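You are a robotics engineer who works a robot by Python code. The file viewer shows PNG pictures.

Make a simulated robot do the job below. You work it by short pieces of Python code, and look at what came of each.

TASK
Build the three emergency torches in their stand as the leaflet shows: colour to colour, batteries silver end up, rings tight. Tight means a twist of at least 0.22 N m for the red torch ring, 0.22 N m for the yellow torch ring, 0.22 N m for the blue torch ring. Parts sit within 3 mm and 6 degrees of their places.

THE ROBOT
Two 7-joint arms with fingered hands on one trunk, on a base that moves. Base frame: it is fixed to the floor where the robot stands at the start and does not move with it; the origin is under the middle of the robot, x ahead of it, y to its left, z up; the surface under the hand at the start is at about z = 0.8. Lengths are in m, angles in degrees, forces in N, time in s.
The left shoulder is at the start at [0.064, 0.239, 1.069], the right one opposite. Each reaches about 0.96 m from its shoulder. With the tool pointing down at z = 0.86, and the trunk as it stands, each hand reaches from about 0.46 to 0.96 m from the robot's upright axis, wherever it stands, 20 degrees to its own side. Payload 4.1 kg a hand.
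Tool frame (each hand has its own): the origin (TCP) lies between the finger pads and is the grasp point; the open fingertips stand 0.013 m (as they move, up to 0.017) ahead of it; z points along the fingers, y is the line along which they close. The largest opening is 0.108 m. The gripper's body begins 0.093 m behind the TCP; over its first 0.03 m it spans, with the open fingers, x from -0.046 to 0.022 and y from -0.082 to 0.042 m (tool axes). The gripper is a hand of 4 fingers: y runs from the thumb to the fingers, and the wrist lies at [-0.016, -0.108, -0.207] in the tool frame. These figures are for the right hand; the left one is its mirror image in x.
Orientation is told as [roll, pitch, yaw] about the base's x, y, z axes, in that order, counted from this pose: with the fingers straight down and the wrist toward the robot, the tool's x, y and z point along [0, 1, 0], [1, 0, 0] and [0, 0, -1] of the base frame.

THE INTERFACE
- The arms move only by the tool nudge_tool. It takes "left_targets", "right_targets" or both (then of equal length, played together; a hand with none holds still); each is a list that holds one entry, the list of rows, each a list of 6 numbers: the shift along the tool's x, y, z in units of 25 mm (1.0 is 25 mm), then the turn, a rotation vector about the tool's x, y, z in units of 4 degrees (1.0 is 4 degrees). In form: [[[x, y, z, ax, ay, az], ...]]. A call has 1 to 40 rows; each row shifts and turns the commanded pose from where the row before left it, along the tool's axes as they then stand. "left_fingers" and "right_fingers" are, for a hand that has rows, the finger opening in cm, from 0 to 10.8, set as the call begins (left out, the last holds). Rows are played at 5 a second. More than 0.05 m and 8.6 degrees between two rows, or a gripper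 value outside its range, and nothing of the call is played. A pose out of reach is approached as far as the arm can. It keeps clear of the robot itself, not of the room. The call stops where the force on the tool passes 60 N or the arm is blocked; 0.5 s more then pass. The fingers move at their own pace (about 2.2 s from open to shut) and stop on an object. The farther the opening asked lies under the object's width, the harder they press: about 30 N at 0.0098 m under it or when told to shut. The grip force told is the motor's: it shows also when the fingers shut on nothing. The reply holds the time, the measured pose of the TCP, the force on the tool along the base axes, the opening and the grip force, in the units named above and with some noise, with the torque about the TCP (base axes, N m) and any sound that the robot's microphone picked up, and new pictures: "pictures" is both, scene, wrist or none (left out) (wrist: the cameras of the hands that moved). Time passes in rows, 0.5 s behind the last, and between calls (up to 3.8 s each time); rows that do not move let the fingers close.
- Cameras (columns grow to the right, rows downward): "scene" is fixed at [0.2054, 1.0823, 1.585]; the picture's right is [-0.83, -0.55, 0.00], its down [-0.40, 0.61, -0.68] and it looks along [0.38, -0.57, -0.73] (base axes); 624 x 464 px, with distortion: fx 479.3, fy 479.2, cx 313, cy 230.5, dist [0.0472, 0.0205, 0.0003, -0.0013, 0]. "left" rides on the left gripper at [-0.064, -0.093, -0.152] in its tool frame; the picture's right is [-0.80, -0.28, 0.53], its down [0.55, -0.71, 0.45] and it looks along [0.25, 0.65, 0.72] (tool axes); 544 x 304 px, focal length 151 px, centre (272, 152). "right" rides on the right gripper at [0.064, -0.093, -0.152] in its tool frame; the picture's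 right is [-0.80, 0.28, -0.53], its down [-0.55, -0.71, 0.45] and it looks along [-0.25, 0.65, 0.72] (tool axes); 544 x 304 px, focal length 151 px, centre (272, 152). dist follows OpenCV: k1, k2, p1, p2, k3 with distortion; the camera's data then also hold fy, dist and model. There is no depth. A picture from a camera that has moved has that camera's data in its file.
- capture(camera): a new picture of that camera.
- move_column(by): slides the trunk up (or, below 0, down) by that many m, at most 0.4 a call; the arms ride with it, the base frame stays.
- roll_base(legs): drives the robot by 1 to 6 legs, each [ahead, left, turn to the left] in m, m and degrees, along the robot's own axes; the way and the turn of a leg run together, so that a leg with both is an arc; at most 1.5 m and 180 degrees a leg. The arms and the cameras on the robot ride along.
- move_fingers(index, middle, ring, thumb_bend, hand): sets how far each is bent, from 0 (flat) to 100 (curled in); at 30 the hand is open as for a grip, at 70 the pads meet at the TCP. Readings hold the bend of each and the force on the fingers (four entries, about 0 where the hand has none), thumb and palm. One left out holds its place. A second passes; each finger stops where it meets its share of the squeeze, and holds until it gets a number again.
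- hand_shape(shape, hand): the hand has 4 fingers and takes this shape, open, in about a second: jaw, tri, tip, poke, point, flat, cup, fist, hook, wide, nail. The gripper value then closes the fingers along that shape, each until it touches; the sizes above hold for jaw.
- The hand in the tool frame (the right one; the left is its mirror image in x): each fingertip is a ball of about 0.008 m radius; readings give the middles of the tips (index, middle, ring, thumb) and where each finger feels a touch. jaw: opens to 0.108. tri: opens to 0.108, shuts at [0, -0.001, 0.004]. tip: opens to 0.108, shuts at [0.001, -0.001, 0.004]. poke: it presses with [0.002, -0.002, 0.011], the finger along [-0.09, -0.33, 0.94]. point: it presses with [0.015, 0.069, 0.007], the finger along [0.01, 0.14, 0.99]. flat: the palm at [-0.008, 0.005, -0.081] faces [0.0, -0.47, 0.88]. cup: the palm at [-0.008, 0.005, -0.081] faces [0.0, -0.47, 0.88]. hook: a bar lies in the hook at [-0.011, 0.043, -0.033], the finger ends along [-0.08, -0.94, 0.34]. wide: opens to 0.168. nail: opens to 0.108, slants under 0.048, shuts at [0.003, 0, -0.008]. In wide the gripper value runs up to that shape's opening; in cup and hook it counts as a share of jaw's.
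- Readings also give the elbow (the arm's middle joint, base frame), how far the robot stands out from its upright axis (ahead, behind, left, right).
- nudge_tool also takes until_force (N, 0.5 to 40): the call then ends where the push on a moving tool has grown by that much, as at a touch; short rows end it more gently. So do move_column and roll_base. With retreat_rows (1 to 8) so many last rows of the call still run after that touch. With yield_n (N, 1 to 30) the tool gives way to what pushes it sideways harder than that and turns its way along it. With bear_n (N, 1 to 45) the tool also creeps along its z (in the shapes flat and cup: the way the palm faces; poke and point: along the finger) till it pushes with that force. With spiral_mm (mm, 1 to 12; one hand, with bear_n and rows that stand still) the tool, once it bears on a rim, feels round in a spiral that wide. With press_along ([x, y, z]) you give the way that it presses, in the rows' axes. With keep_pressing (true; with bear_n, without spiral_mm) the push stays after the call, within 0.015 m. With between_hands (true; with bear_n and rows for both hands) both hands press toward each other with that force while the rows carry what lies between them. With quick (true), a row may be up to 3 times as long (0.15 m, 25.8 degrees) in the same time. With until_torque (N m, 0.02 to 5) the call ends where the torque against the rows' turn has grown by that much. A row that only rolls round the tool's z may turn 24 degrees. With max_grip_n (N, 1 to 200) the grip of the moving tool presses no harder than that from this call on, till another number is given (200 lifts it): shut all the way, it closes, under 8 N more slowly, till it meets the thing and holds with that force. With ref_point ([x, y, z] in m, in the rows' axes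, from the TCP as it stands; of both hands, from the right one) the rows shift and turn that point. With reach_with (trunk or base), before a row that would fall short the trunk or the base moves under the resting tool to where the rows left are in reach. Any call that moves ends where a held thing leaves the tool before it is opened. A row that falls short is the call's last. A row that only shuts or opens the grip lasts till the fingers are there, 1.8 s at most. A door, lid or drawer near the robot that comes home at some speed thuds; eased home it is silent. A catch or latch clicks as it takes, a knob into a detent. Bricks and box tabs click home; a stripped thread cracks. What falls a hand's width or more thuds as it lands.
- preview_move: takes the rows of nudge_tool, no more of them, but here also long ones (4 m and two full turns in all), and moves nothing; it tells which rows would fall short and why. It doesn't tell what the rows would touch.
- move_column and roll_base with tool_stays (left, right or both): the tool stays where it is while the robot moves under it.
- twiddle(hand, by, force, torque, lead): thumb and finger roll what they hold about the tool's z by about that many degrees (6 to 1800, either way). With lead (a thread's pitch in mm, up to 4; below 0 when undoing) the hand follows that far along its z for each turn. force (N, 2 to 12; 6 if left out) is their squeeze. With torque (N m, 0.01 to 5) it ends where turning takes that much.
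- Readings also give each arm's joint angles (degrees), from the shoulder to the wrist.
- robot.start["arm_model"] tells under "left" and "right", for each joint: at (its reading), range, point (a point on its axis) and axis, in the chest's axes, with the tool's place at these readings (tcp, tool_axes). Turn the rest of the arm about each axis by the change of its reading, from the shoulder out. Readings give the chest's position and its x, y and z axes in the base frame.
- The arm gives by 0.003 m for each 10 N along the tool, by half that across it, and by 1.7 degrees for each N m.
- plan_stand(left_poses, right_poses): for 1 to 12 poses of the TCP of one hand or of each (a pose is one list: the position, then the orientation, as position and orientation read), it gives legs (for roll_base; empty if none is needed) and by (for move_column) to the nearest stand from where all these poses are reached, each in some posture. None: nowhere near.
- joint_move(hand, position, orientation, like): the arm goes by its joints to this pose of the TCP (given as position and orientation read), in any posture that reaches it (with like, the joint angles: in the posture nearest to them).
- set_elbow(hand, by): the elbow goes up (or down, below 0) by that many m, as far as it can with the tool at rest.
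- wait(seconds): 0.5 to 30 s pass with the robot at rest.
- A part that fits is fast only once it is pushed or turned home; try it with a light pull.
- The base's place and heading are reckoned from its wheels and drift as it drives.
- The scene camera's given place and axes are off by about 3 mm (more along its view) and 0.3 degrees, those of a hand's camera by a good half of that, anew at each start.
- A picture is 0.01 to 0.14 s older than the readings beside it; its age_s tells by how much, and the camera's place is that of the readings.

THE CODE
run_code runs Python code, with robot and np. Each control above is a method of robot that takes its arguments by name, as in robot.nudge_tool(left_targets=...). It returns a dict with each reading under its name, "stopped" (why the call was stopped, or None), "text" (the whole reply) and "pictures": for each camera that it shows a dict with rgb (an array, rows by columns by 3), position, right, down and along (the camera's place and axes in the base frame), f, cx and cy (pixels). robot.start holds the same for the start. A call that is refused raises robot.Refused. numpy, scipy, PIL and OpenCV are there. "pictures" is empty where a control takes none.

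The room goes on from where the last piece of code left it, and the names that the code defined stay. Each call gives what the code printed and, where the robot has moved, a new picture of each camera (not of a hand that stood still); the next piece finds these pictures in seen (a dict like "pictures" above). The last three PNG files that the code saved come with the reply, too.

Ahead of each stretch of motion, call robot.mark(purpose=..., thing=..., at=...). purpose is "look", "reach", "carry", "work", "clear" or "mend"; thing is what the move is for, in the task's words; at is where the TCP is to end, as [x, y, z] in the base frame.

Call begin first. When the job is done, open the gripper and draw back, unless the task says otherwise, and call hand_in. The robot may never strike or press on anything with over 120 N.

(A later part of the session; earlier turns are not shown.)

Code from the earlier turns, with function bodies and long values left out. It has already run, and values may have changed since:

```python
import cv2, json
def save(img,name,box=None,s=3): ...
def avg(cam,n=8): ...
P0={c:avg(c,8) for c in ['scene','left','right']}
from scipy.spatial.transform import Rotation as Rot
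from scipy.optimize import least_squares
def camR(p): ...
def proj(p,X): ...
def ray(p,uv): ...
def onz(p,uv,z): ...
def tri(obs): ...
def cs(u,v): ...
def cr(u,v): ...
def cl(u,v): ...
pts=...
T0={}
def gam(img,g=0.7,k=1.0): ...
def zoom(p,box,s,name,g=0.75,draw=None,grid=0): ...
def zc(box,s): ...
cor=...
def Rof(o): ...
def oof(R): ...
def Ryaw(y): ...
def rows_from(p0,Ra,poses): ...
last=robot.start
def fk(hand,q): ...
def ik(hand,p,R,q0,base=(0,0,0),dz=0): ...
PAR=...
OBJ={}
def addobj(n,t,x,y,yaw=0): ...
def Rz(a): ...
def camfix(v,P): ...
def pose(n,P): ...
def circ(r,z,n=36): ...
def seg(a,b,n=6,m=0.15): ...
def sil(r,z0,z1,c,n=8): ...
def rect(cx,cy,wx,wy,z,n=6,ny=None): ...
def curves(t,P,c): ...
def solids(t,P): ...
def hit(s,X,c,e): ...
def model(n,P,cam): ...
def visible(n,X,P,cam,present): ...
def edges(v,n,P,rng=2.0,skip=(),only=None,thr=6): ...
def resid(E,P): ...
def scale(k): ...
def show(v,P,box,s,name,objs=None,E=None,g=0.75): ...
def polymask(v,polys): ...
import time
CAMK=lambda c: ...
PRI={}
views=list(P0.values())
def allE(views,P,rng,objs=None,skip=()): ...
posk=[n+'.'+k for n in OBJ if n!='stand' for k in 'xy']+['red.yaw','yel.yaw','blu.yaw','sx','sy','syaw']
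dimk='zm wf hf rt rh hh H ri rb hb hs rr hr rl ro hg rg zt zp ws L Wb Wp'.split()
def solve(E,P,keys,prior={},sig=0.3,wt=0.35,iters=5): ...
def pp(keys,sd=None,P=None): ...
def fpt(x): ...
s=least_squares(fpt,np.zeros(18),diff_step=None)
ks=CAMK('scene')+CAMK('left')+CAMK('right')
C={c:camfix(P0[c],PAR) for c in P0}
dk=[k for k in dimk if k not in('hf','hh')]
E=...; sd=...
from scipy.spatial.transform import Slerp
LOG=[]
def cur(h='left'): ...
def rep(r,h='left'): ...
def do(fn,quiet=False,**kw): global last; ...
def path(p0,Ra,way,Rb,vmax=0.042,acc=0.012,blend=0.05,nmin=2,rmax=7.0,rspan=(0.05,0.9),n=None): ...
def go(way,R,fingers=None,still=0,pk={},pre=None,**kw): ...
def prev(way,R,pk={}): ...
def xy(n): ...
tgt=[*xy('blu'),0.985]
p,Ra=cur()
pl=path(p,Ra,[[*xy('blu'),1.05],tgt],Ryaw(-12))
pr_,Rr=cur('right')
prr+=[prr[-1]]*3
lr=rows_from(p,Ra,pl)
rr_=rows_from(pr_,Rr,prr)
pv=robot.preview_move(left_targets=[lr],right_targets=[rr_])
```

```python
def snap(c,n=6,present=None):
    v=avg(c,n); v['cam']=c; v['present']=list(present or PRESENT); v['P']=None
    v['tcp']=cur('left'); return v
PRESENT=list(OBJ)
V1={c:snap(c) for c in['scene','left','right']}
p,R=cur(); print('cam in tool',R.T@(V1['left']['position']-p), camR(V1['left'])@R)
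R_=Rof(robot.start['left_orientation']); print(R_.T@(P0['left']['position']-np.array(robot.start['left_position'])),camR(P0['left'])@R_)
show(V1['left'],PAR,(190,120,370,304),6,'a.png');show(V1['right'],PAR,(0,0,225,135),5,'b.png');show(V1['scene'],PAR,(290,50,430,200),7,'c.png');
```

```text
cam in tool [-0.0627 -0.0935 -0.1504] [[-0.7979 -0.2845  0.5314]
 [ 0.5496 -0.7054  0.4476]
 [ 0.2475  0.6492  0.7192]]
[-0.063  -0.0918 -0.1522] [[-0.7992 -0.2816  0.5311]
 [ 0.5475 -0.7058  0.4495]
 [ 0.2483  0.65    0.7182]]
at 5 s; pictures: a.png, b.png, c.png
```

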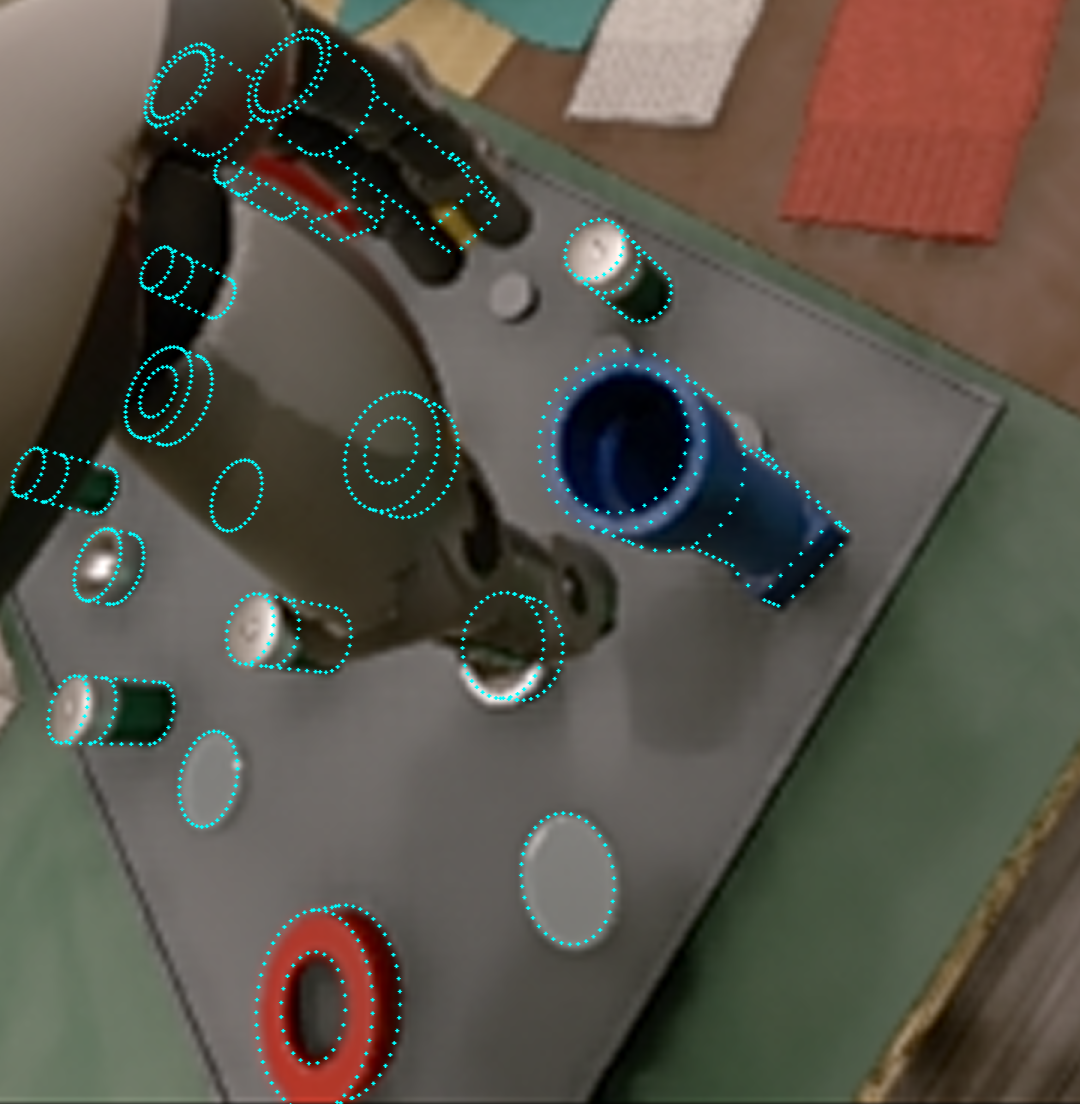

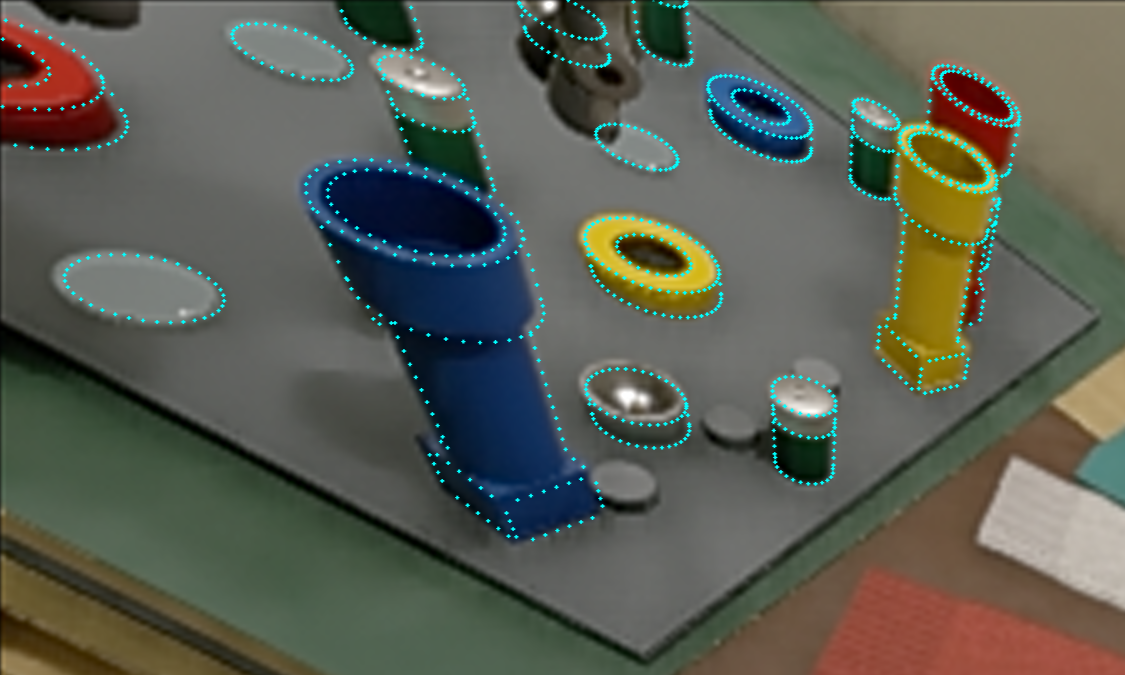

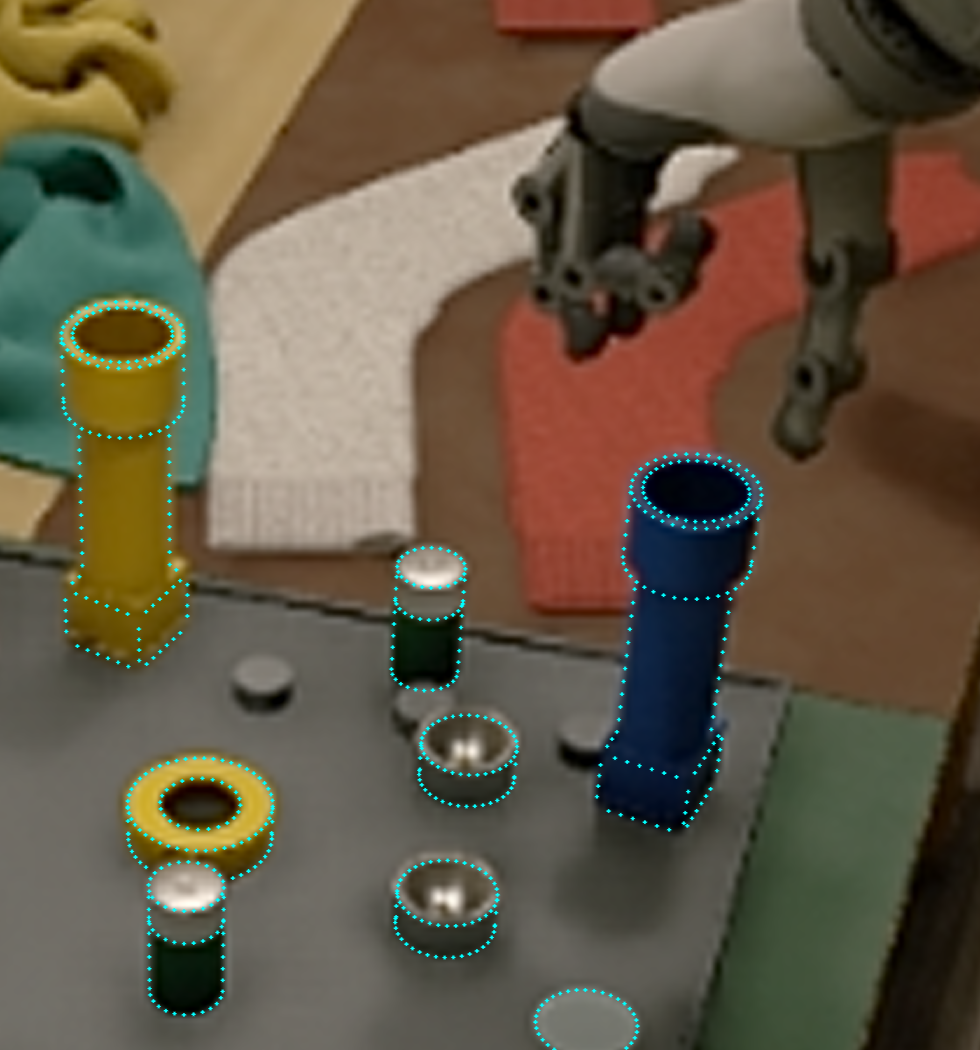

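```python
CT=np.array([-0.0635,-0.0925,-0.152]); CR=np.array([[-0.7986,-0.283,0.5312],[0.5486,-0.7056,0.4486],[0.2479,0.6496,0.7187]])
u_,s_,vt_=np.linalg.svd(CR);CR=u_@vt_
def tcp_from_cam(v):
    R=camR(v).T@CR; return np.array(v['position'])-R@CT,R
def handmask(v,tips=None):
    tips=np.array(tips if tips is not None else last['left_fingertips']); p,R=tcp_from_cam(v); uv=proj(camfix(v,PAR),tips@R.T+p)
    m=np.zeros(v['rgb'].shape[:2],np.uint8)
    cv2.fillPoly(m,[np.int32([(0,115),(120,145),(215,108),(240,112),(245,150),(228,200),(208,196),(190,225),(150,280),(140,304),(0,304)])],1)
    def hull(P_,c,r):
        a=np.linspace(0,6.28,16); Q=np.r_[np.array(P_,float),c+r*np.c_[np.cos(a),np.sin(a)]]; cv2.fillConvexPoly(m,cv2.convexHull(np.int32(np.round(Q))),1)
    hull([(238,118),(236,145),(258,125)],uv[0],6.5); hull([(236,125),(232,148)],uv[1],6.5)
    th=uv[3]; d=th-np.array([286,220.])
    hull(np.array([(228,150),(248,160),(207,192),(243,233),(266,228),(275,206),(262,175)])+d*np.array([0,0.3,0.2,0.6,0.8,0.8,0.5])[:,None],np.array([262,215])+d*0.8,3)
    hull(np.array([(266,228),(272,204)])+d*0.8,th,9.5)
    v['mask']=m>0; return uv
print(handmask(V1['left']))
polymask(V1['right'],[[(0,0),(30,0),(30,8),(0,8)],[(100,0),(130,0),(130,25),(120,30),(102,20)]])
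views+=list(V1.values()); P0['scene']['off']=True
def refit(views,keys,rngs=(1.2,0.9),skip=('ftop','hbot'),objs=None):
    global E
    for rng in rngs:
        E=allE(views,PAR,rng,objs=objs,skip=skip); sd=solve(E,PAR,keys,PRI)
    print('rms',round(np.std(np.concatenate(resid(E,PAR))),3),'n',sum(len(e['idx']) for e in E)); return sd
PAR['hf']=0.027;PAR['hr']=0.0155
views=[v for v in views if not v.get('off')]
sd=refit(views,posk+dk+CAMK('scene')+CAMK('left')+CAMK('right'),(1.5,1.0,0.9)); pp(list(sd),sd)
print(tcp_from_cam(V1['left'])[0],oof(tcp_from_cam(V1['left'])[1]), tcp_from_cam(P0['left'])[0])
show(V1['left'],PAR,(250,140,350,240),10,'a.png',E=E,objs=['blu','b6']);show(V1['right'],PAR,(40,20,140,125),10,'b.png',E=E,objs=['blu']);
```

```text
[[273.4889 156.6505]
 [262.9684 163.6546]
 [223.0775 185.1122]
 [286.4756 219.6729]]
rms 0.268 n 5716
red.x=859.86±0.73, red.y=258.78±0.69, yel.x=801.59±0.69, yel.y=211.91±0.67, blu.x=586.98±0.68, blu.y=187.35±0.72, b1.x=909.53±0.87, b1.y=294.79±0.77, b2.x=888.71±0.82, b2.y=361.61±0.73, b3.x=838.42±0.81, b3.y=474.96±0.77, b4.x=704.18±0.77, b4.y=468.15±0.78, b5.x=672.22±0.74, b5.y=368.41±0.75, b6.x=694.45±0.71, b6.y=169.47±0.72, refl1.x=785.04±0.80, refl1.y=472.17±0.80, refl2.x=615.11±0.73, refl2.y=290.61±0.76, refl3.x=650.01±0.75, refl3.y=216.26±0.75, lens1.x=764.82±0.80, lens1.y=388.50±0.78, lens2.x=659.75±0.77, lens2.y=443.89±0.79, lens3.x=548.14±0.74, lens3.y=311.92±0.77, ringR.x=563.78±0.75, ringR.y=411.01±0.76, ringY.x=712.60±0.73, ringY.y=297.30±0.72, ringB.x=849.02±0.79, ringB.y=408.28±0.74, red.yaw=-29.32±2.29, yel.yaw=0.55±1.73, blu.yaw=5.71±1.19, sx=444.18±0.78, sy=687.50±0.84, syaw=14.11±0.09, zm=811.57±0.96, wf=33.32±0.30, rt=16.45±0.15, rh=21.53±0.10, H=128.65±0.24, ri=17.71±0.10, rb=12.46±0.08, hb=46.22±0.22, hs=32.00±0.28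, rr=17.21±0.12, hr=14.47±0.29, rl=17.18±0.10, ro=25.71±0.10, hg=14.91±0.21, rg=14.23±0.16, zt=843.89±1.05, zp=814.33±1.21, ws=35.26±0.32, L=279.06±0.69, Wb=52.08±0.41, Wp=99.23±0.42, scene.rx=0.12±0.08, scene.ry=0.12±0.07, scene.rz=-0.26±0.05, scene.tx=-0.21±1.42, scene.ty=-2.23±1.70, scene.tz=-0.42±1.61, left.rx=-0.03±0.05, left.ry=-0.22±0.05, left.rz=-0.17±0.03, left.tx=-1.13±0.79, left.ty=-1.94±0.87, left.tz=-1.05±0.83, right.rx=0.29±0.04, right.ry=-0.11±0.06, right.rz=-0.12±0.04, right.tx=-1.58±0.83, right.ty=0.82±0.78, right.tz=0.82±0.93
[0.5884 0.1893 0.985 ] [  0.0299   0.0583 -11.7664] [0.4186 0.5292 1.0627]
at 5 s; pictures: a.png, b.png
```

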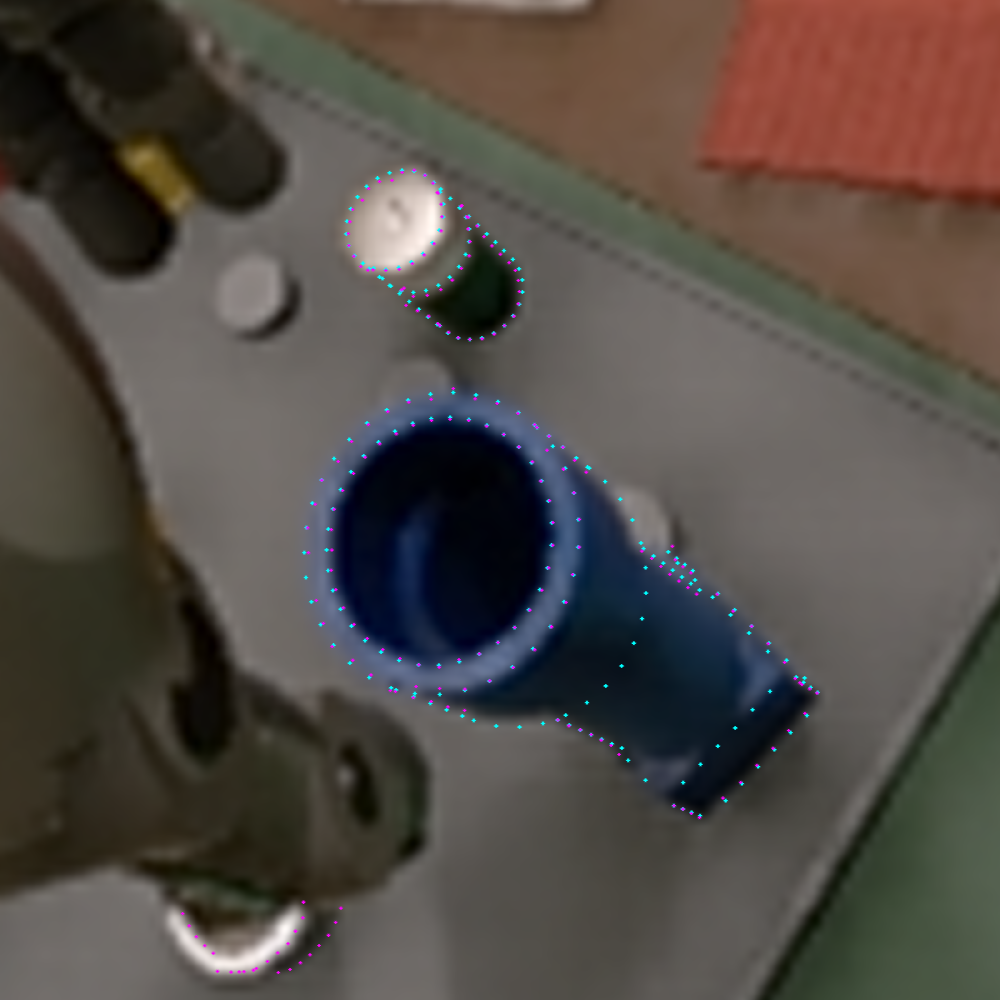

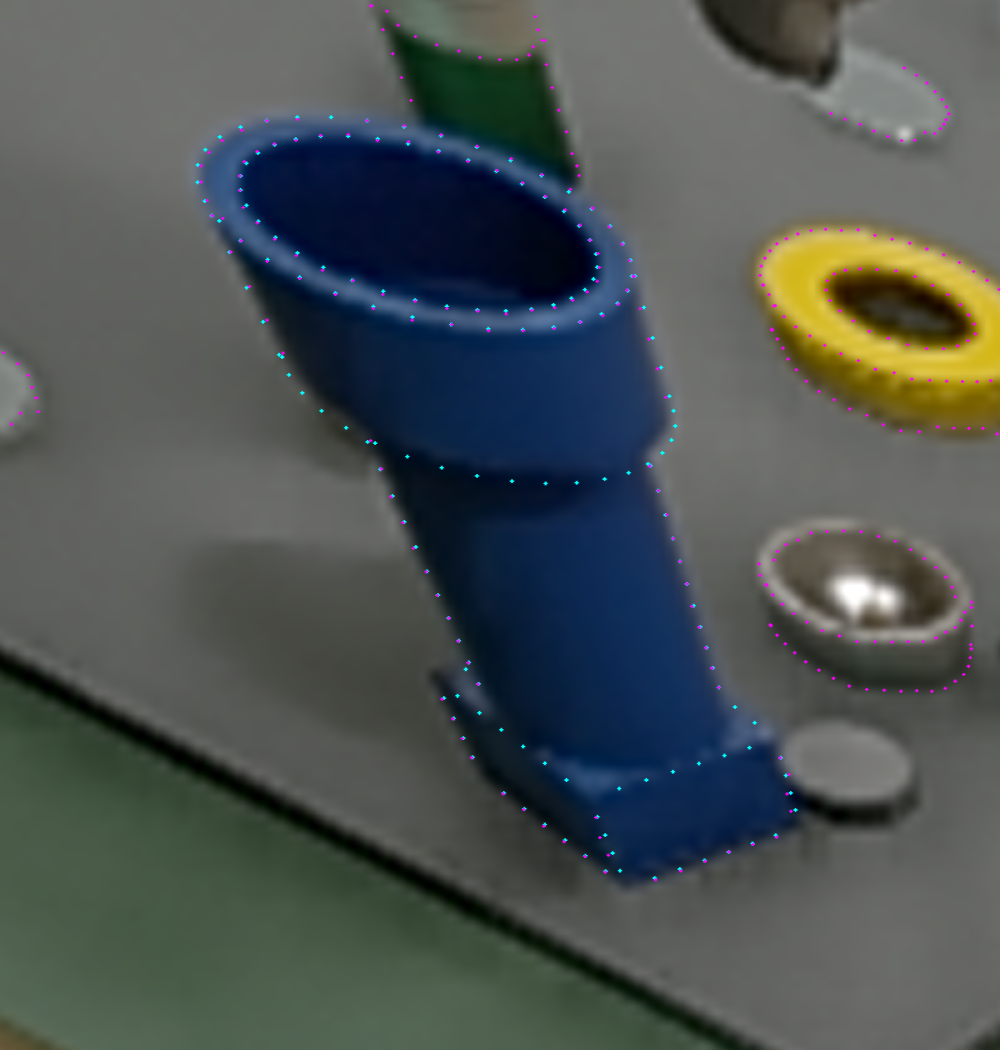

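```python
def now():
    v=robot.capture(camera='left')['pictures']['left']; return tcp_from_cam(v)
def grip(w,n=2,**kw): return do('nudge_tool',left_targets=[[[0.]*6]*n],left_fingers=w,**kw)
# the arm has settled at its aim since the last reading
last=dict(last); last['left_position']=[0.5882,0.1885,0.985]
R=Ryaw(-12); tg=np.r_[xy('blu'),0.931]-R@np.array([0.001,0,0])
go([tg],R,pk=dict(vmax=0.02,acc=0.008),still=1)
grip(0,n=2,max_grip_n=20); print(last['left_fingertips']); print(last['text'])
print(now()[0],oof(now()[1]))
```

```text
t 6.2 stop: None | p [0.5868, 0.1854, 0.9319] o [0.0, 0.0, -12.2] F [0.5, 0.2, -0.5] T [-0.01, 0.0, 0.01] w 0.0674 g 0.0 ff [0.0, 0.1, 0.0, 0.0, 0.1, 0.1]
    {"left joints allow a turn about the tool's z of": [20.0, -10.0]}
t 8.1 stop: None | p [0.587, 0.1855, 0.9318] o [0.0, 0.0, -12.2] F [0.8, 0.1, 0.4] T [-0.02, -0.02, -0.03] w 0.0347 g 20.3 ff [9.5, 8.3, 0.0, 0.0, 17.4, 0.1]
    {'left_mean force': [-0.13, 0.13, 0.06], 'left_touch': [[-0.0068, 0.0191, 0.0046], [0.0063, 0.0204, 0.0042], None, [0.0022, -0.0206, 0.0032]], "left joints allow a turn about the tool's z of": [20.0, -10.0]}
[[-0.01, 0.0227, 0.0042], [0.0104, 0.0256, 0.0037], [0.027, -0.0065, -0.0634], [0.0018, -0.0267, 0.0029]]
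time: 8.1
left_position: [0.587, 0.1855, 0.9318]
left_orientation: [0.0, 0.0, -12.2]
left_force: [0.8, 0.1, 0.4]
left_mean force: [-0.13, 0.13, 0.06]
left_wrist_torque: [-0.02, -0.02, -0.03]
left_grip_width: 0.0347
left_gripper_force: 20.3
left_shape: tri
left_bend: [58.0, 58.0, 97.0, 56.0]
left_finger forces: [9.5, 8.3, 0.0, 0.0, 17.4, 0.1]
left_fingertips: [[-0.01, 0.0227, 0.0042], [0.0104, 0.0256, 0.0037], [0.027, -0.0065, -0.0634], [0.0018, -0.0267, 0.0029]]
left_touch: [[-0.0068, 0.0191, 0.0046], [0.0063, 0.0204, 0.0042], -, [0.0022, -0.0206, 0.0032]]
left_joint angles: [-56.9, 146.6, 54.1, 126.9, 62.0, -40.5, 85.1]
left_elbow: [0.2815, 0.4666, 1.2821]
right_position: [0.5796, -0.1601, 1.0381]
right_orientation: [0.0, -0.2, 15.1]
right_force: [0.3, 0.3, 0.4]
right_mean force: [-0.01, -0.06, -0.11]
right_wrist_torque: [0.0, 0.02, 0.0]
right_grip_width: 0.1076
right_gripper_force: 0.1
right_shape: jaw
right_bend: [30.0, 30.0, 30.0, 30.0]
right_finger forces: [0.1, 0.1, 0.0, 0.0, 0.0, 0.1]
right_fingertips: [[0.0092, 0.0611, 0.004], [-0.0099, 0.0619, 0.0035], [-0.0277, 0.0624, 0.0003], [-0.0071, -0.0605, 0.0018]]
right_joint angles: [85.0, 68.0, -52.7, 108.5, -99.6, 81.5, -134.2]
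right_elbow: [0.3538, -0.503, 1.1689]
left joints allow a turn about the tool's z of: [20.0, -10.0]
trunk travel left (down, up): [-0.575, 0.365]
robot x, y, heading: [-0.002, 0.0026, 0.2]
stands out: [0.664, 0.289, 0.547, 0.577]
chest position: [0.0032, -0.0002, 1.0672]
chest axes: [[1.0, 0.0, -0.0039], [0.0, 1.0, 0.0], [0.0039, 0.0, 1.0]]
[0.5869 0.1855 0.9323] [ -0.0181   0.0986 -12.1551]
at 8 s; pictures: scene, left
```

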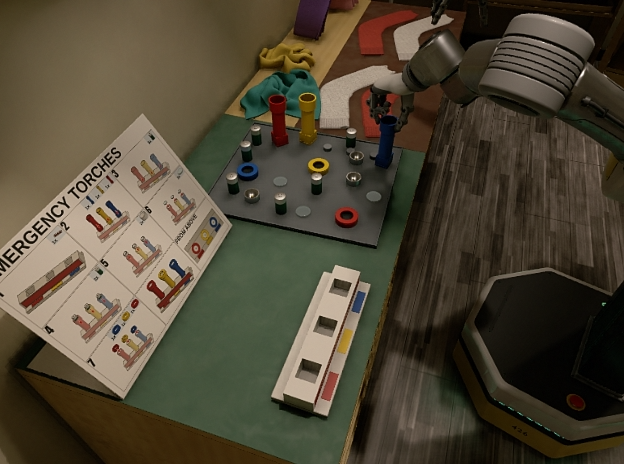

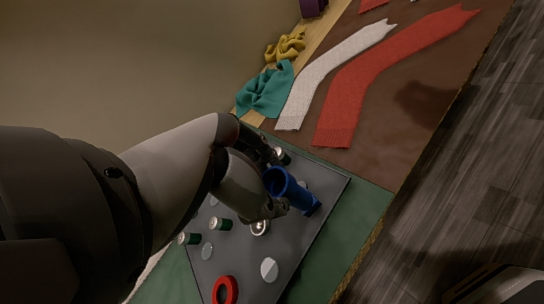

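```python
def sock(k): return (Rz(PAR['syaw'])@np.array([0,{'blu':-1,'yel':0,'red':1}[k]*PAR['sp'],0]))[:2]+[PAR['sx'],PAR['sy']]
def hold(n):
    global HELD
    p,R=cur(); Ro,t=pose(n,PAR); HELD=(n,R.T@Ro,R.T@(t-p)); print('held',n,HELD[2])
def setpose(n,Ro,t,P=None):
    P=PAR if P is None else P
    z=Ro[:,2]; ax=np.cross([0,0,1.],z); a=np.degrees(np.arctan2(np.linalg.norm(ax),z[2]))*ax/(np.linalg.norm(ax)+1e-12)
    Y=Rot.from_rotvec(a,degrees=True).as_matrix().T@Ro
    P[n+'.x'],P[n+'.y'],P[n+'.z']=map(float,t); P[n+'.ax'],P[n+'.ay']=float(a[0]),float(a[1]); P[n+'.yaw']=float(np.degrees(np.arctan2(Y[1,0],Y[0,0])))
def rename(n,m):
    OBJ[m]=OBJ[n]
    for k in list(PAR):
        if k.startswith(n+'.'): PAR[m+k[len(n):]]=PAR[k]
    PRESENT.remove(n); PRESENT.append(m)
hold('blu'); rename('blu','bluS'); HELD=('bluS',)+HELD[1:]
p,R=cur(); Rb=Ryaw(oof(R)[2]+PAR['syaw']-PAR['blu.yaw']); tg=np.r_[sock('blu'),PAR['zt']+0.012]-Rb@HELD[2]; print(tg)
way=[[p[0],p[1],1.01],[tg[0],tg[1],1.01],tg]
if prev(way,Rb):
    robot.mark(purpose='carry',thing='blue torch body',at=[float(tg[0]),float(tg[1]),0.936])
    go(way,Rb,still=2,pk=dict(blend=0.04,vmax=0.038,acc=0.01)); print(last['left_fingertips'],last['left_touch'],last['left_joint angles'])
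```

```text
held blu [ 0.0018 -0.0004  0.1202]
[0.4664 0.5984 0.9761]
every row is in reach
t 13.2 stop: None | p [0.4666, 0.5972, 0.9749] o [-0.1, -0.1, -3.9] F [-0.3, -0.5, -0.8] T [0.03, -0.01, -0.01] w 0.0342 g 14.3 ff [7.6, 7.5, 0.1, 0.1, 13.6, 0.0]
    {'left_mean force': [0.09, 0.11, -0.58], 'left_touch': [[-0.0068, 0.0178, 0.0033], [0.007, 0.0202, 0.0043], None, [0.0018, -0.0212, 0.0032]], "left joints allow a turn about the tool's z of": [170.0, -170.0]}
[[-0.01, 0.0227, 0.0042], [0.0107, 0.0242, 0.0044], [0.0265, -0.0041, -0.0711], [0.0018, -0.0267, 0.0029]] [[-0.0068, 0.0178, 0.0033], [0.007, 0.0202, 0.0043], None, [0.0018, -0.0212, 0.0032]] [-42.3, 92.0, 52.4, 114.9, 92.0, -62.2, 13.7]
at 13 s; pictures: scene, left
```

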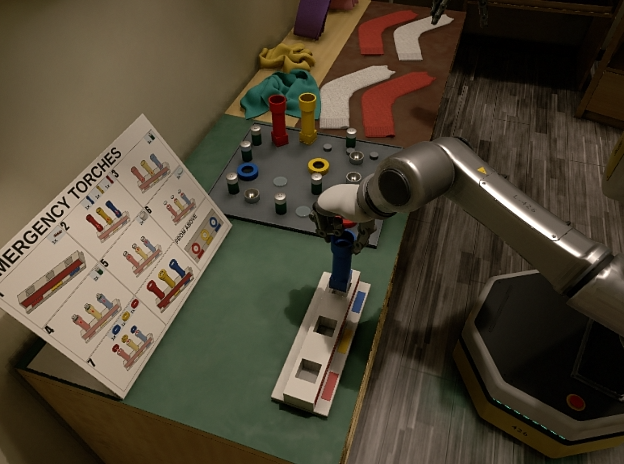

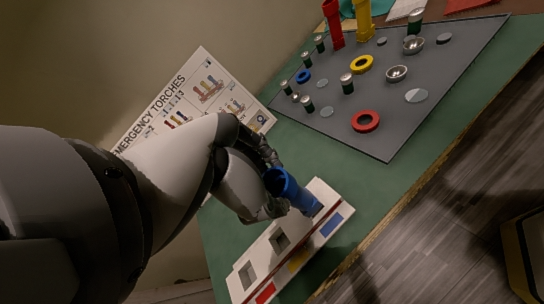

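```python
def heldpose():
    p,R=cur(); n,A,b=HELD; setpose(n,R@A,p+R@b)
heldpose()
V2={c:snap(c) for c in['scene','left']}; handmask(V2['left'])
polymask(V2['scene'],[[(308,215),(318,180),(380,160),(420,135),(470,135),(470,200),(385,225),(366,255),(352,255),(354,232),(334,230),(332,243),(312,240)]])
p,R=cur(); print('cam in tool',R.T@(V2['left']['position']-p))
show(V2['left'],PAR,(220,140,370,304),7,'a.png');show(V2['scene'],PAR,(300,205,380,310),10,'b.png');
```

```text
cam in tool [-0.0627 -0.0927 -0.1504]
at 13 s; pictures: a.png, b.png
```

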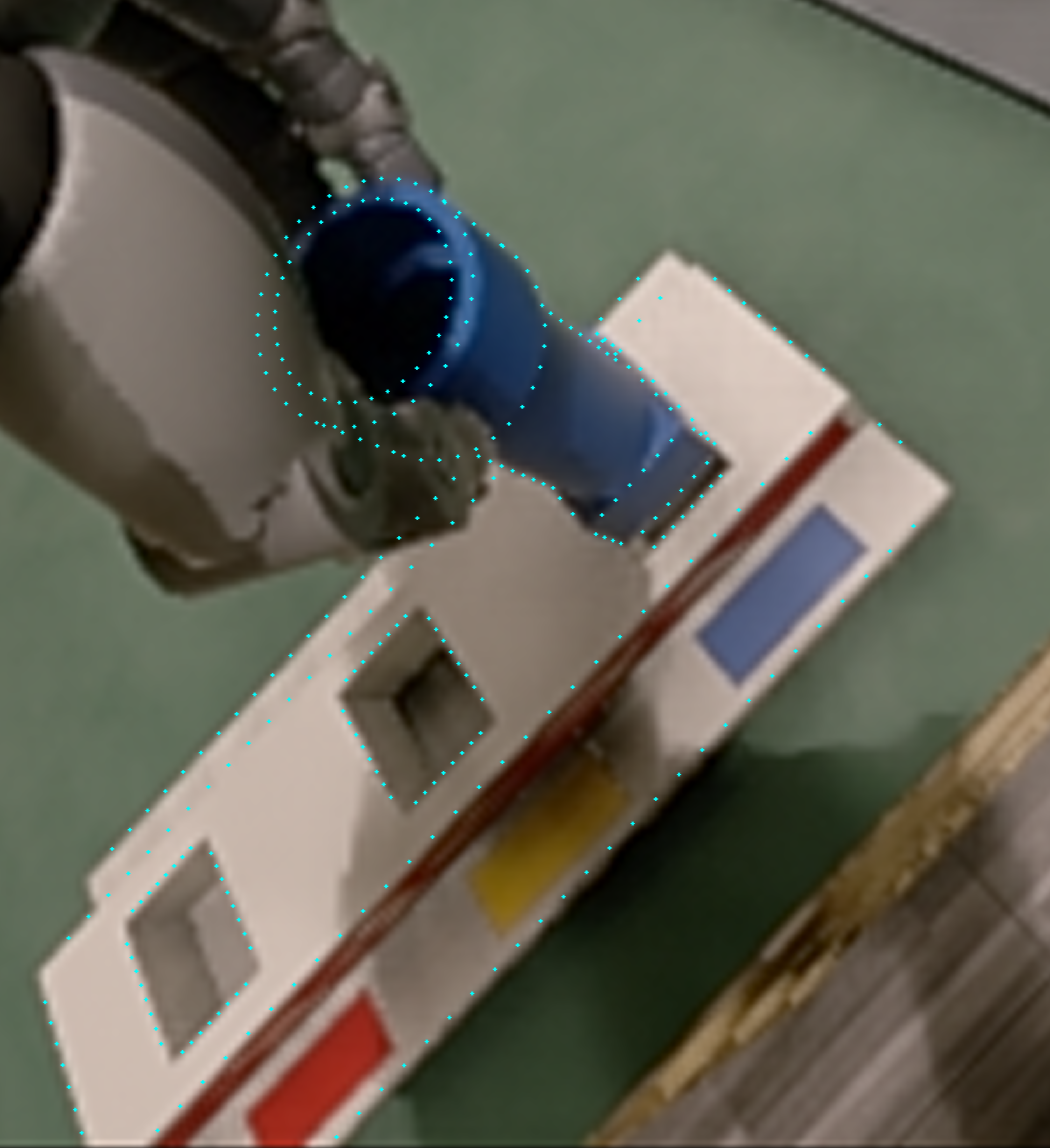

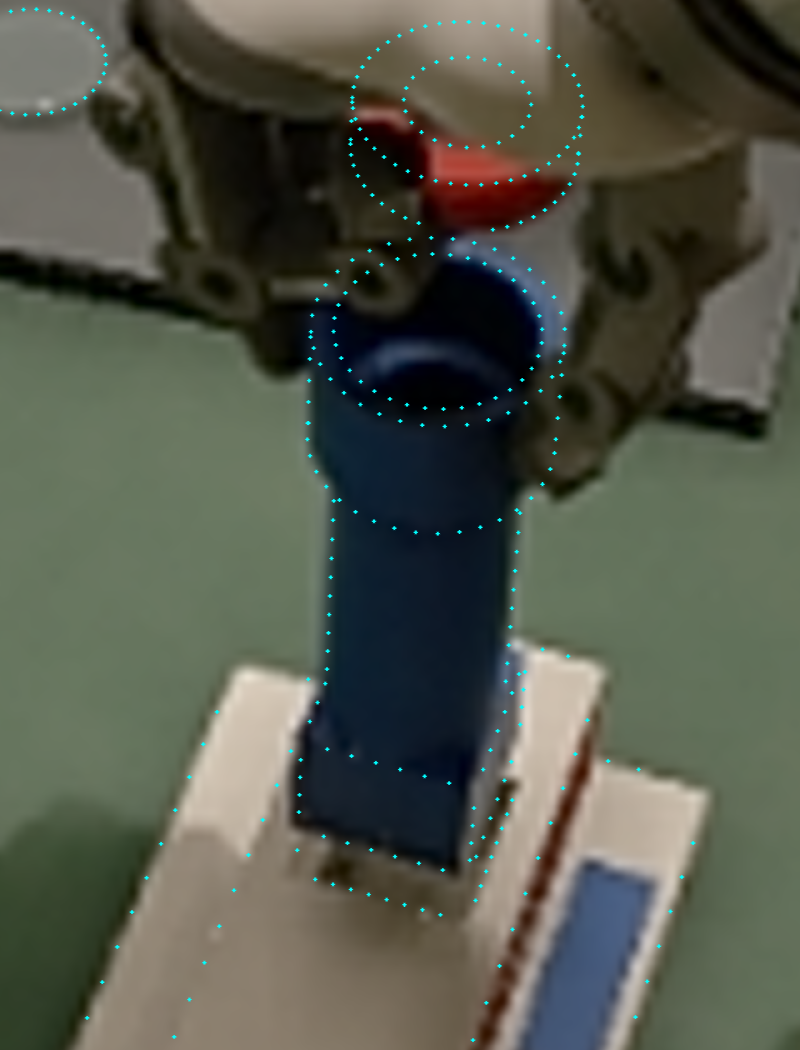

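```python
print(seen['left']['position'],V2['left']['position'])
r=do('wait',seconds=0.5)
v=robot.capture(camera='left')['pictures']['left']; p,R=cur(); print(v['position'],R.T@(v['position']-p),oof(tcp_from_cam(v)[1]),last['left_orientation'],last['chest position'])
views+=list(V2.values())
BK=lambda n:[n+'.'+k for k in('x','y','z','yaw','ax','ay')]
print('pred',end=' ');pp(BK('bluS'))
for k in BK('bluS'): PRI[k]=(PAR[k],1.5 if scale(k)==1 else 0.002)
sd=refit(views,posk+dk+CAMK('scene')+CAMK('left')+CAMK('right')+BK('bluS'),(1.2,0.9)); pp(BK('bluS')+['sx','sy','syaw','zt','zm','ws','wf']+CAMK('left')+CAMK('scene'),sd); print(sock('blu'))
show(V2['left'],PAR,(250,155,360,265),9,'a.png',E=E);show(V2['scene'],PAR,(310,220,380,310),11,'b.png',E=E);
```

```text
[0.3696 0.5412 1.1252] [0.3696 0.5412 1.1252]
t 13.7 stop: None | p [0.4667, 0.5972, 0.975] o [-0.1, -0.1, -3.9] F [-0.8, 0.2, -0.5] T [-0.03, 0.02, 0.0] w 0.0343 g 14.9 ff [7.6, 7.6, 0.0, 0.0, 13.6, 0.0]
    {'left_mean force': [0.0, 0.01, -1.04], 'left_touch': [[-0.0065, 0.0194, 0.0041], [0.0068, 0.0201, 0.0041], None, [0.0023, -0.0211, 0.0031]]}
[0.3696 0.5411 1.1253] [-0.0628 -0.0928 -0.1504] [ 0.0627  0.024  -3.815 ] [-0.1, -0.1, -3.9] [0.0037, 0.0011, 1.069]
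pred bluS.x=466.51, bluS.y=598.80, bluS.z=854.67, bluS.yaw=14.01, bluS.ax=-0.11, bluS.ay=-0.09
rms 0.3 n 8124
bluS.x=466.86±0.73, bluS.y=599.04±0.76, bluS.z=853.29±1.03, bluS.yaw=13.57±0.98, bluS.ax=0.21±0.25, bluS.ay=-0.52±0.33, sx=443.47±0.67, sy=687.43±0.73, syaw=14.14±0.07, zt=843.27±0.91, zm=811.33±0.88, ws=35.35±0.22, wf=33.44±0.26, left.rx=0.05±0.04, left.ry=-0.25±0.05, left.rz=-0.16±0.02, left.tx=-1.22±0.71, left.ty=-2.62±0.79, left.tz=-1.68±0.77, scene.rx=0.13±0.07, scene.ry=0.17±0.05, scene.rz=-0.24±0.04, scene.tx=1.14±1.09, scene.ty=-2.02±1.40, scene.tz=-2.10±1.39
[0.4655 0.6002]
at 14 s; pictures: scene, a.png, b.png
```

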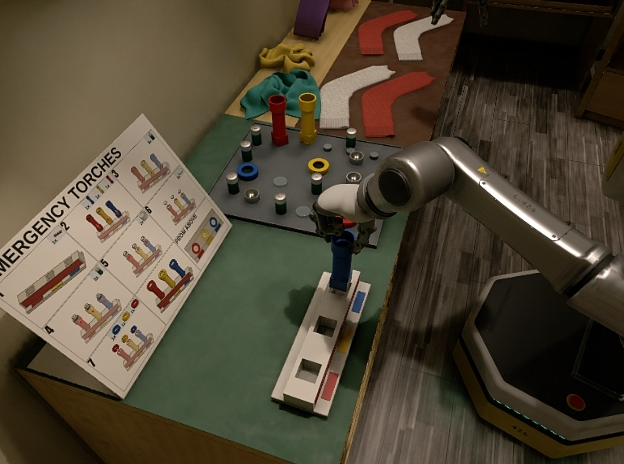

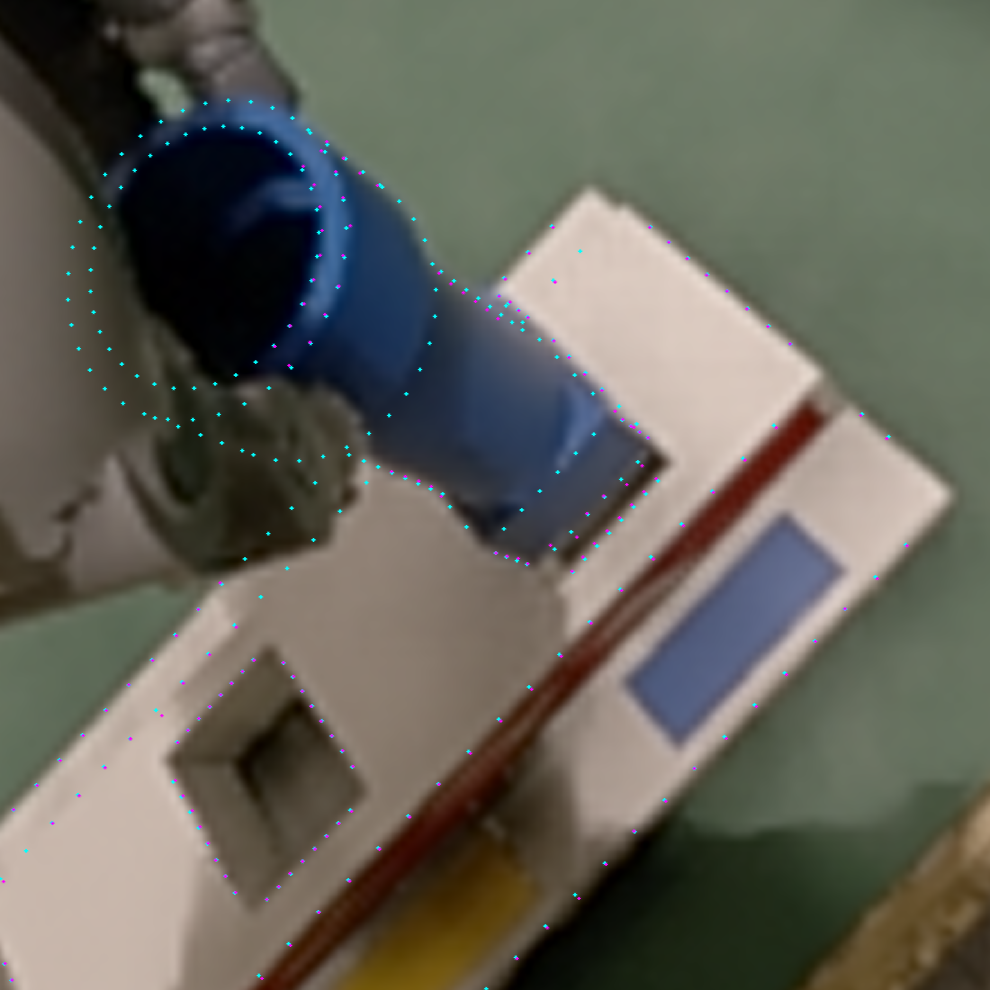

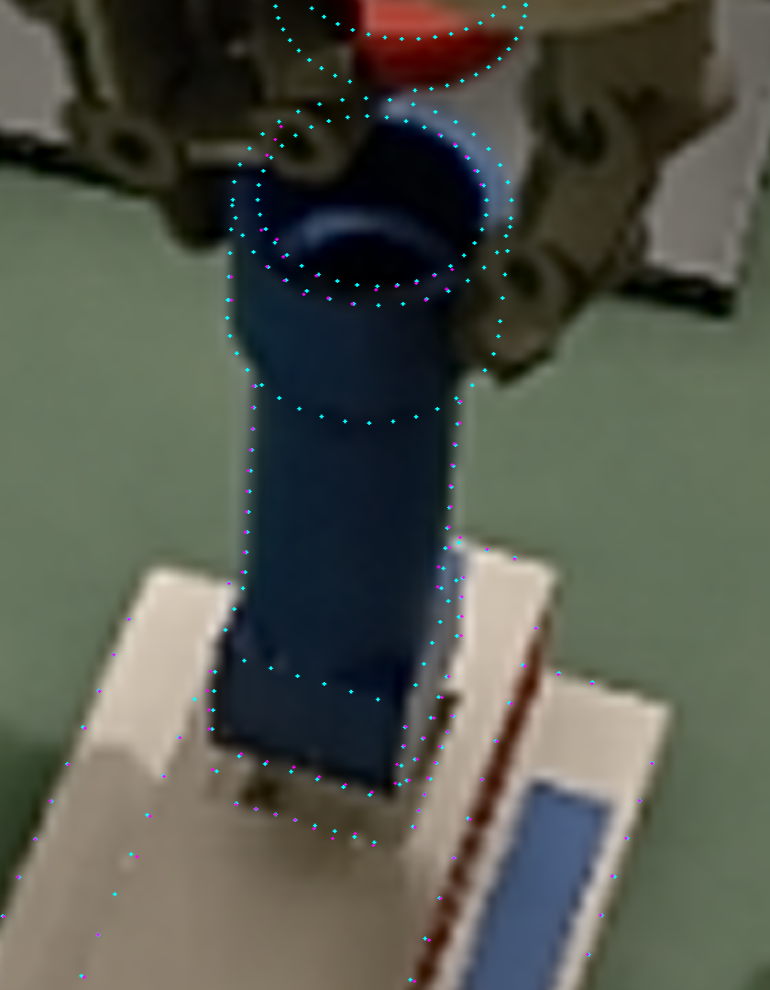

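```python
def lower(dxy,dz,dyaw=0,first=0.006,step=0.005,force=5,**kw):
    p,R=cur(); Rb=Rz(dyaw)@R; ps=[(p+np.r_[dxy,-first*0.5],Rb),(p+np.r_[dxy,-first],Rb)]
    n=max(1,int(np.ceil((dz-first)/step)))
    ps+=[(p+np.r_[dxy,-first-(dz-first)*(i+1)/n],Rb) for i in range(n)]
    return do('nudge_tool',left_targets=[rows_from(p,R,ps)],until_force=force,**kw)
d=sock('blu')-xy('bluS'); z0=cur()[0][2]
lower(d,0.044,dyaw=0.5,first=0.005)
print('went down',z0-cur()[0][2],'foot z',PAR['bluS.z']-(z0-cur()[0][2]),last['left_touch'])
```

```text
t 16.5 stop: stopped in row 10 (left hand): the force on the tool changed by as much as was asked; the commanded pose now lies on the row's line, as far along as the tool got | p [0.4664, 0.5975, 0.9355] o [-0.1, 0.0, -3.3] F [-0.5, 1.8, 1.5] T [-0.01, -0.01, 0.03] w 0.0343 g 17.0 ff [7.9, 8.3, 0.0, 0.0, 16.0, 0.0]
    {'left_touch': [[-0.0081, 0.0181, 0.0037], [0.0066, 0.0197, 0.004], None, [0.0019, -0.0212, 0.0031]], "left joints allow a turn about the tool's z of": [50.0, -170.0]}
went down 0.03949999999999998 foot z 0.8137949987465751 [[-0.0081, 0.0181, 0.0037], [0.0066, 0.0197, 0.004], None, [0.0019, -0.0212, 0.0031]]
at 17 s; pictures: scene, left
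```

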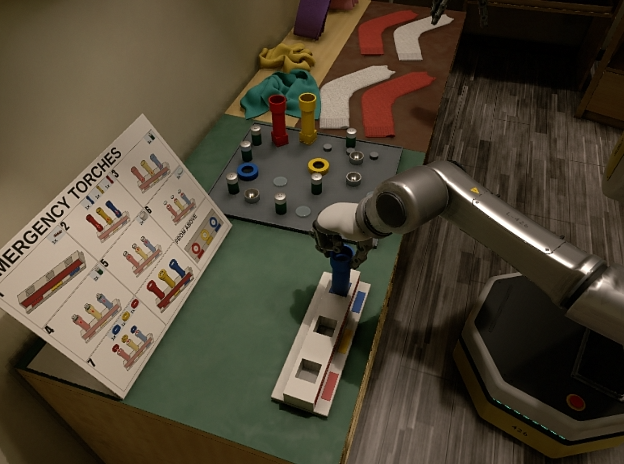

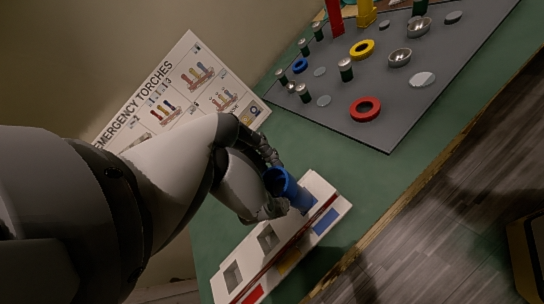

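```python
PAR['zf']=0.814
setpose('bluS',Rz(PAR['syaw']),np.r_[sock('blu'),0.814]); rename('bluS','B'); HELD=None
def release_go(w,way,R,hold_rows=3,pk={},**kw):
    p,Ra=cur(); rows=[[0.]*6]*hold_rows+rows_from(p,Ra,path(p,Ra,way,R,**pk))+[[0.]*6]
    return do('nudge_tool',left_targets=[rows],left_fingers=w,**kw)
p,R=cur(); Rb=Ryaw(-10); tg=np.r_[xy('yel'),0.98]
way=[[p[0],p[1],1.02],[tg[0],tg[1],1.02],tg]
ok=prev(way+[np.r_[xy('yel'),0.93]],Rb); prev(way+[np.r_[xy('red'),0.98],np.r_[xy('red'),0.93]],Rb)
if ok:
    robot.mark(purpose='clear',thing='blue torch body',at=[float(p[0]),float(p[1]),1.0])
    grip(6.8,n=1)
    robot.mark(purpose='reach',thing='yellow torch body',at=[float(tg[0]),float(tg[1]),0.931])
    go(way,Rb,still=1,pk=dict(blend=0.05)); print(last['left_joint angles'],last['chest position'])
```

```text
every row is in reach
every row is in reach
t 18.1 stop: None | p [0.466, 0.5988, 0.9354] o [-0.1, 0.0, -3.3] F [0.0, 0.6, 0.6] T [0.01, 0.0, -0.03] w 0.0672 g 0.1 ff [0.1, 0.0, 0.1, 0.0, 0.1, 0.1]
    {'left_mean force': [-0.12, 0.26, 0.75], "left joints allow a turn about the tool's z of": [50.0, -170.0]}
t 23.7 stop: None | p [0.801, 0.2128, 0.9791] o [0.2, 0.1, -9.8] F [0.0, 0.0, 1.2] T [-0.03, 0.01, -0.02] w 0.067 g 0.1 ff [0.0, 0.1, 0.0, 0.0, 0.0, 0.0]
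    {"left joints allow a turn about the tool's z of": [70.0, -100.0]}
[70.6, 43.8, -40.7, 85.1, 55.3, -84.1, 35.6] [0.0039, -0.0007, 1.0698]
at 24 s; pictures: scene, left
```

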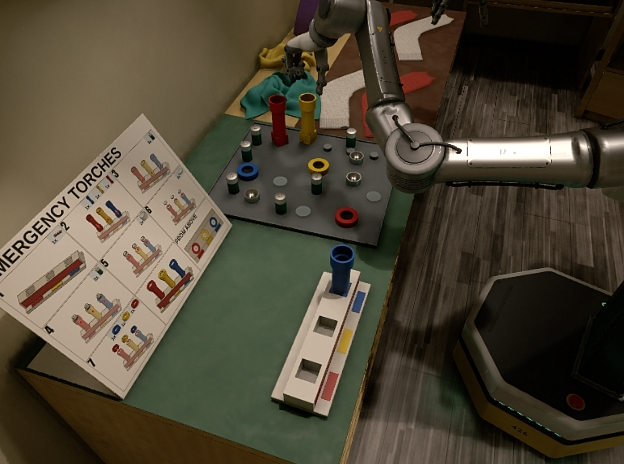

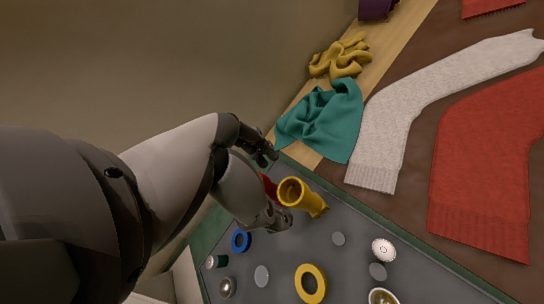

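```python
def viewoff(v,name):
    v['name']=name
    for k in ('x','y','z','rx','ry','rz'): PAR[name+'.'+k]=0.; PRI[name+'.'+k]=(0,0.0007 if len(k)==1 else 0.07)
_camfix0=camfix
def camfix(v,P):
    q=_camfix0(v,P)
    if 'name' in v:
        n=v['name']; dR=Rot.from_rotvec([P[n+'.rx'],P[n+'.ry'],P[n+'.rz']],degrees=True).as_matrix()
        q['position']=q['position']+[P[n+'.x'],P[n+'.y'],P[n+'.z']]
        for k in('right','down','along'): q[k]=dR@q[k]
    return q
VK=lambda n:[n+'.'+k for k in('x','y','z','rx','ry','rz')]
p,R=cur(); print(last['left_elbow'])
V3={c:snap(c) for c in['scene','left']}; handmask(V3['left']); print('cam in tool',R.T@(V3['left']['position']-p))
polymask(V3['scene'],[[(283,30),(400,0),(400,110),(450,140),(624,130),(624,190),(390,195),(385,150),(365,125),(360,50),(328,60),(328,95),(314,95),(310,80),(283,82)]])
viewoff(P0['left'],'v0');viewoff(V1['left'],'v1');viewoff(V2['left'],'v2');viewoff(V3['left'],'v3');viewoff(P0['right'],'w0');viewoff(V1['right'],'w1')
views+=list(V3.values()); views.remove(V2['scene']) if False else None
vk=sum([VK(n) for n in('v0','v1','v2','v3','w0','w1')],[])
# the held view keeps its own copy of the blue body
PAR.update({'bluS.x':0.46686,'bluS.y':0.59904,'bluS.z':0.85329,'bluS.yaw':13.6,'bluS.ax':0.2,'bluS.ay':-0.5})
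t=time.time(); sd=refit(views,posk+dk+CAMK('scene')+CAMK('left')+CAMK('right')+BK('bluS')+vk+['B.x','B.y','B.z'],(1.3,0.9)); print(time.time()-t)
pp(['yel.x','yel.y','yel.yaw','red.x','red.y','red.yaw','B.x','B.y','B.z','sx','sy','syaw','zt','zm','H']+CAMK('left')+CAMK('scene'),sd); pp(vk); print(sock('blu'))
show(V3['left'],PAR,(195,150,410,304),5,'a.png');show(V3['scene'],PAR,(300,230,380,330),10,'b.png');
```

```text
[0.4313, 0.4085, 1.0383]
cam in tool [-0.0629 -0.0934 -0.1513]
rms 0.262 n 10336
17.721205711364746
yel.x=802.30±0.97, yel.y=212.61±0.96, yel.yaw=0.79±1.13, red.x=860.64±1.01, red.y=259.73±1.00, red.yaw=-29.92±1.59, B.x=465.87±2.22, B.y=600.86±3.80, B.z=815.19±5.03, sx=443.49±0.99, sy=687.96±1.03, syaw=14.22±0.09, zt=843.25±0.94, zm=811.22±0.93, H=129.04±0.24, left.rx=-0.06±0.06, left.ry=-0.17±0.06, left.rz=0.02±0.07, left.tx=-1.48±0.92, left.ty=-1.65±0.91, left.tz=-2.25±0.92, scene.rx=0.18±0.06, scene.ry=0.22±0.06, scene.rz=-0.17±0.06, scene.tx=1.33±1.46, scene.ty=-2.70±1.39, scene.tz=-3.17±1.61
v0.x=-0.07, v0.y=0.38, v0.z=-0.77, v0.rx=0.03, v0.ry=0.05, v0.rz=-0.01, v1.x=0.61, v1.y=-0.30, v1.z=0.47, v1.rx=-0.03, v1.ry=-0.02, v1.rz=0.01, v2.x=-0.17, v2.y=-0.11, v2.z=1.12, v2.rx=-0.02, v2.ry=-0.06, v2.rz=-0.07, v3.x=-0.42, v3.y=-0.06, v3.z=-0.22, v3.rx=0.00, v3.ry=0.04, v3.rz=0.05, w0.x=-0.40, w0.y=-0.09, w0.z=-0.04, w0.rx=0.05, w0.ry=-0.00, w0.rz=-0.00, w1.x=0.41, w1.y=0.25, w1.z=-0.28, w1.rx=-0.06, w1.ry=-0.00, w1.rz=-0.01
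[0.4656 0.6007]
at 24 s; pictures: a.png, b.png
```

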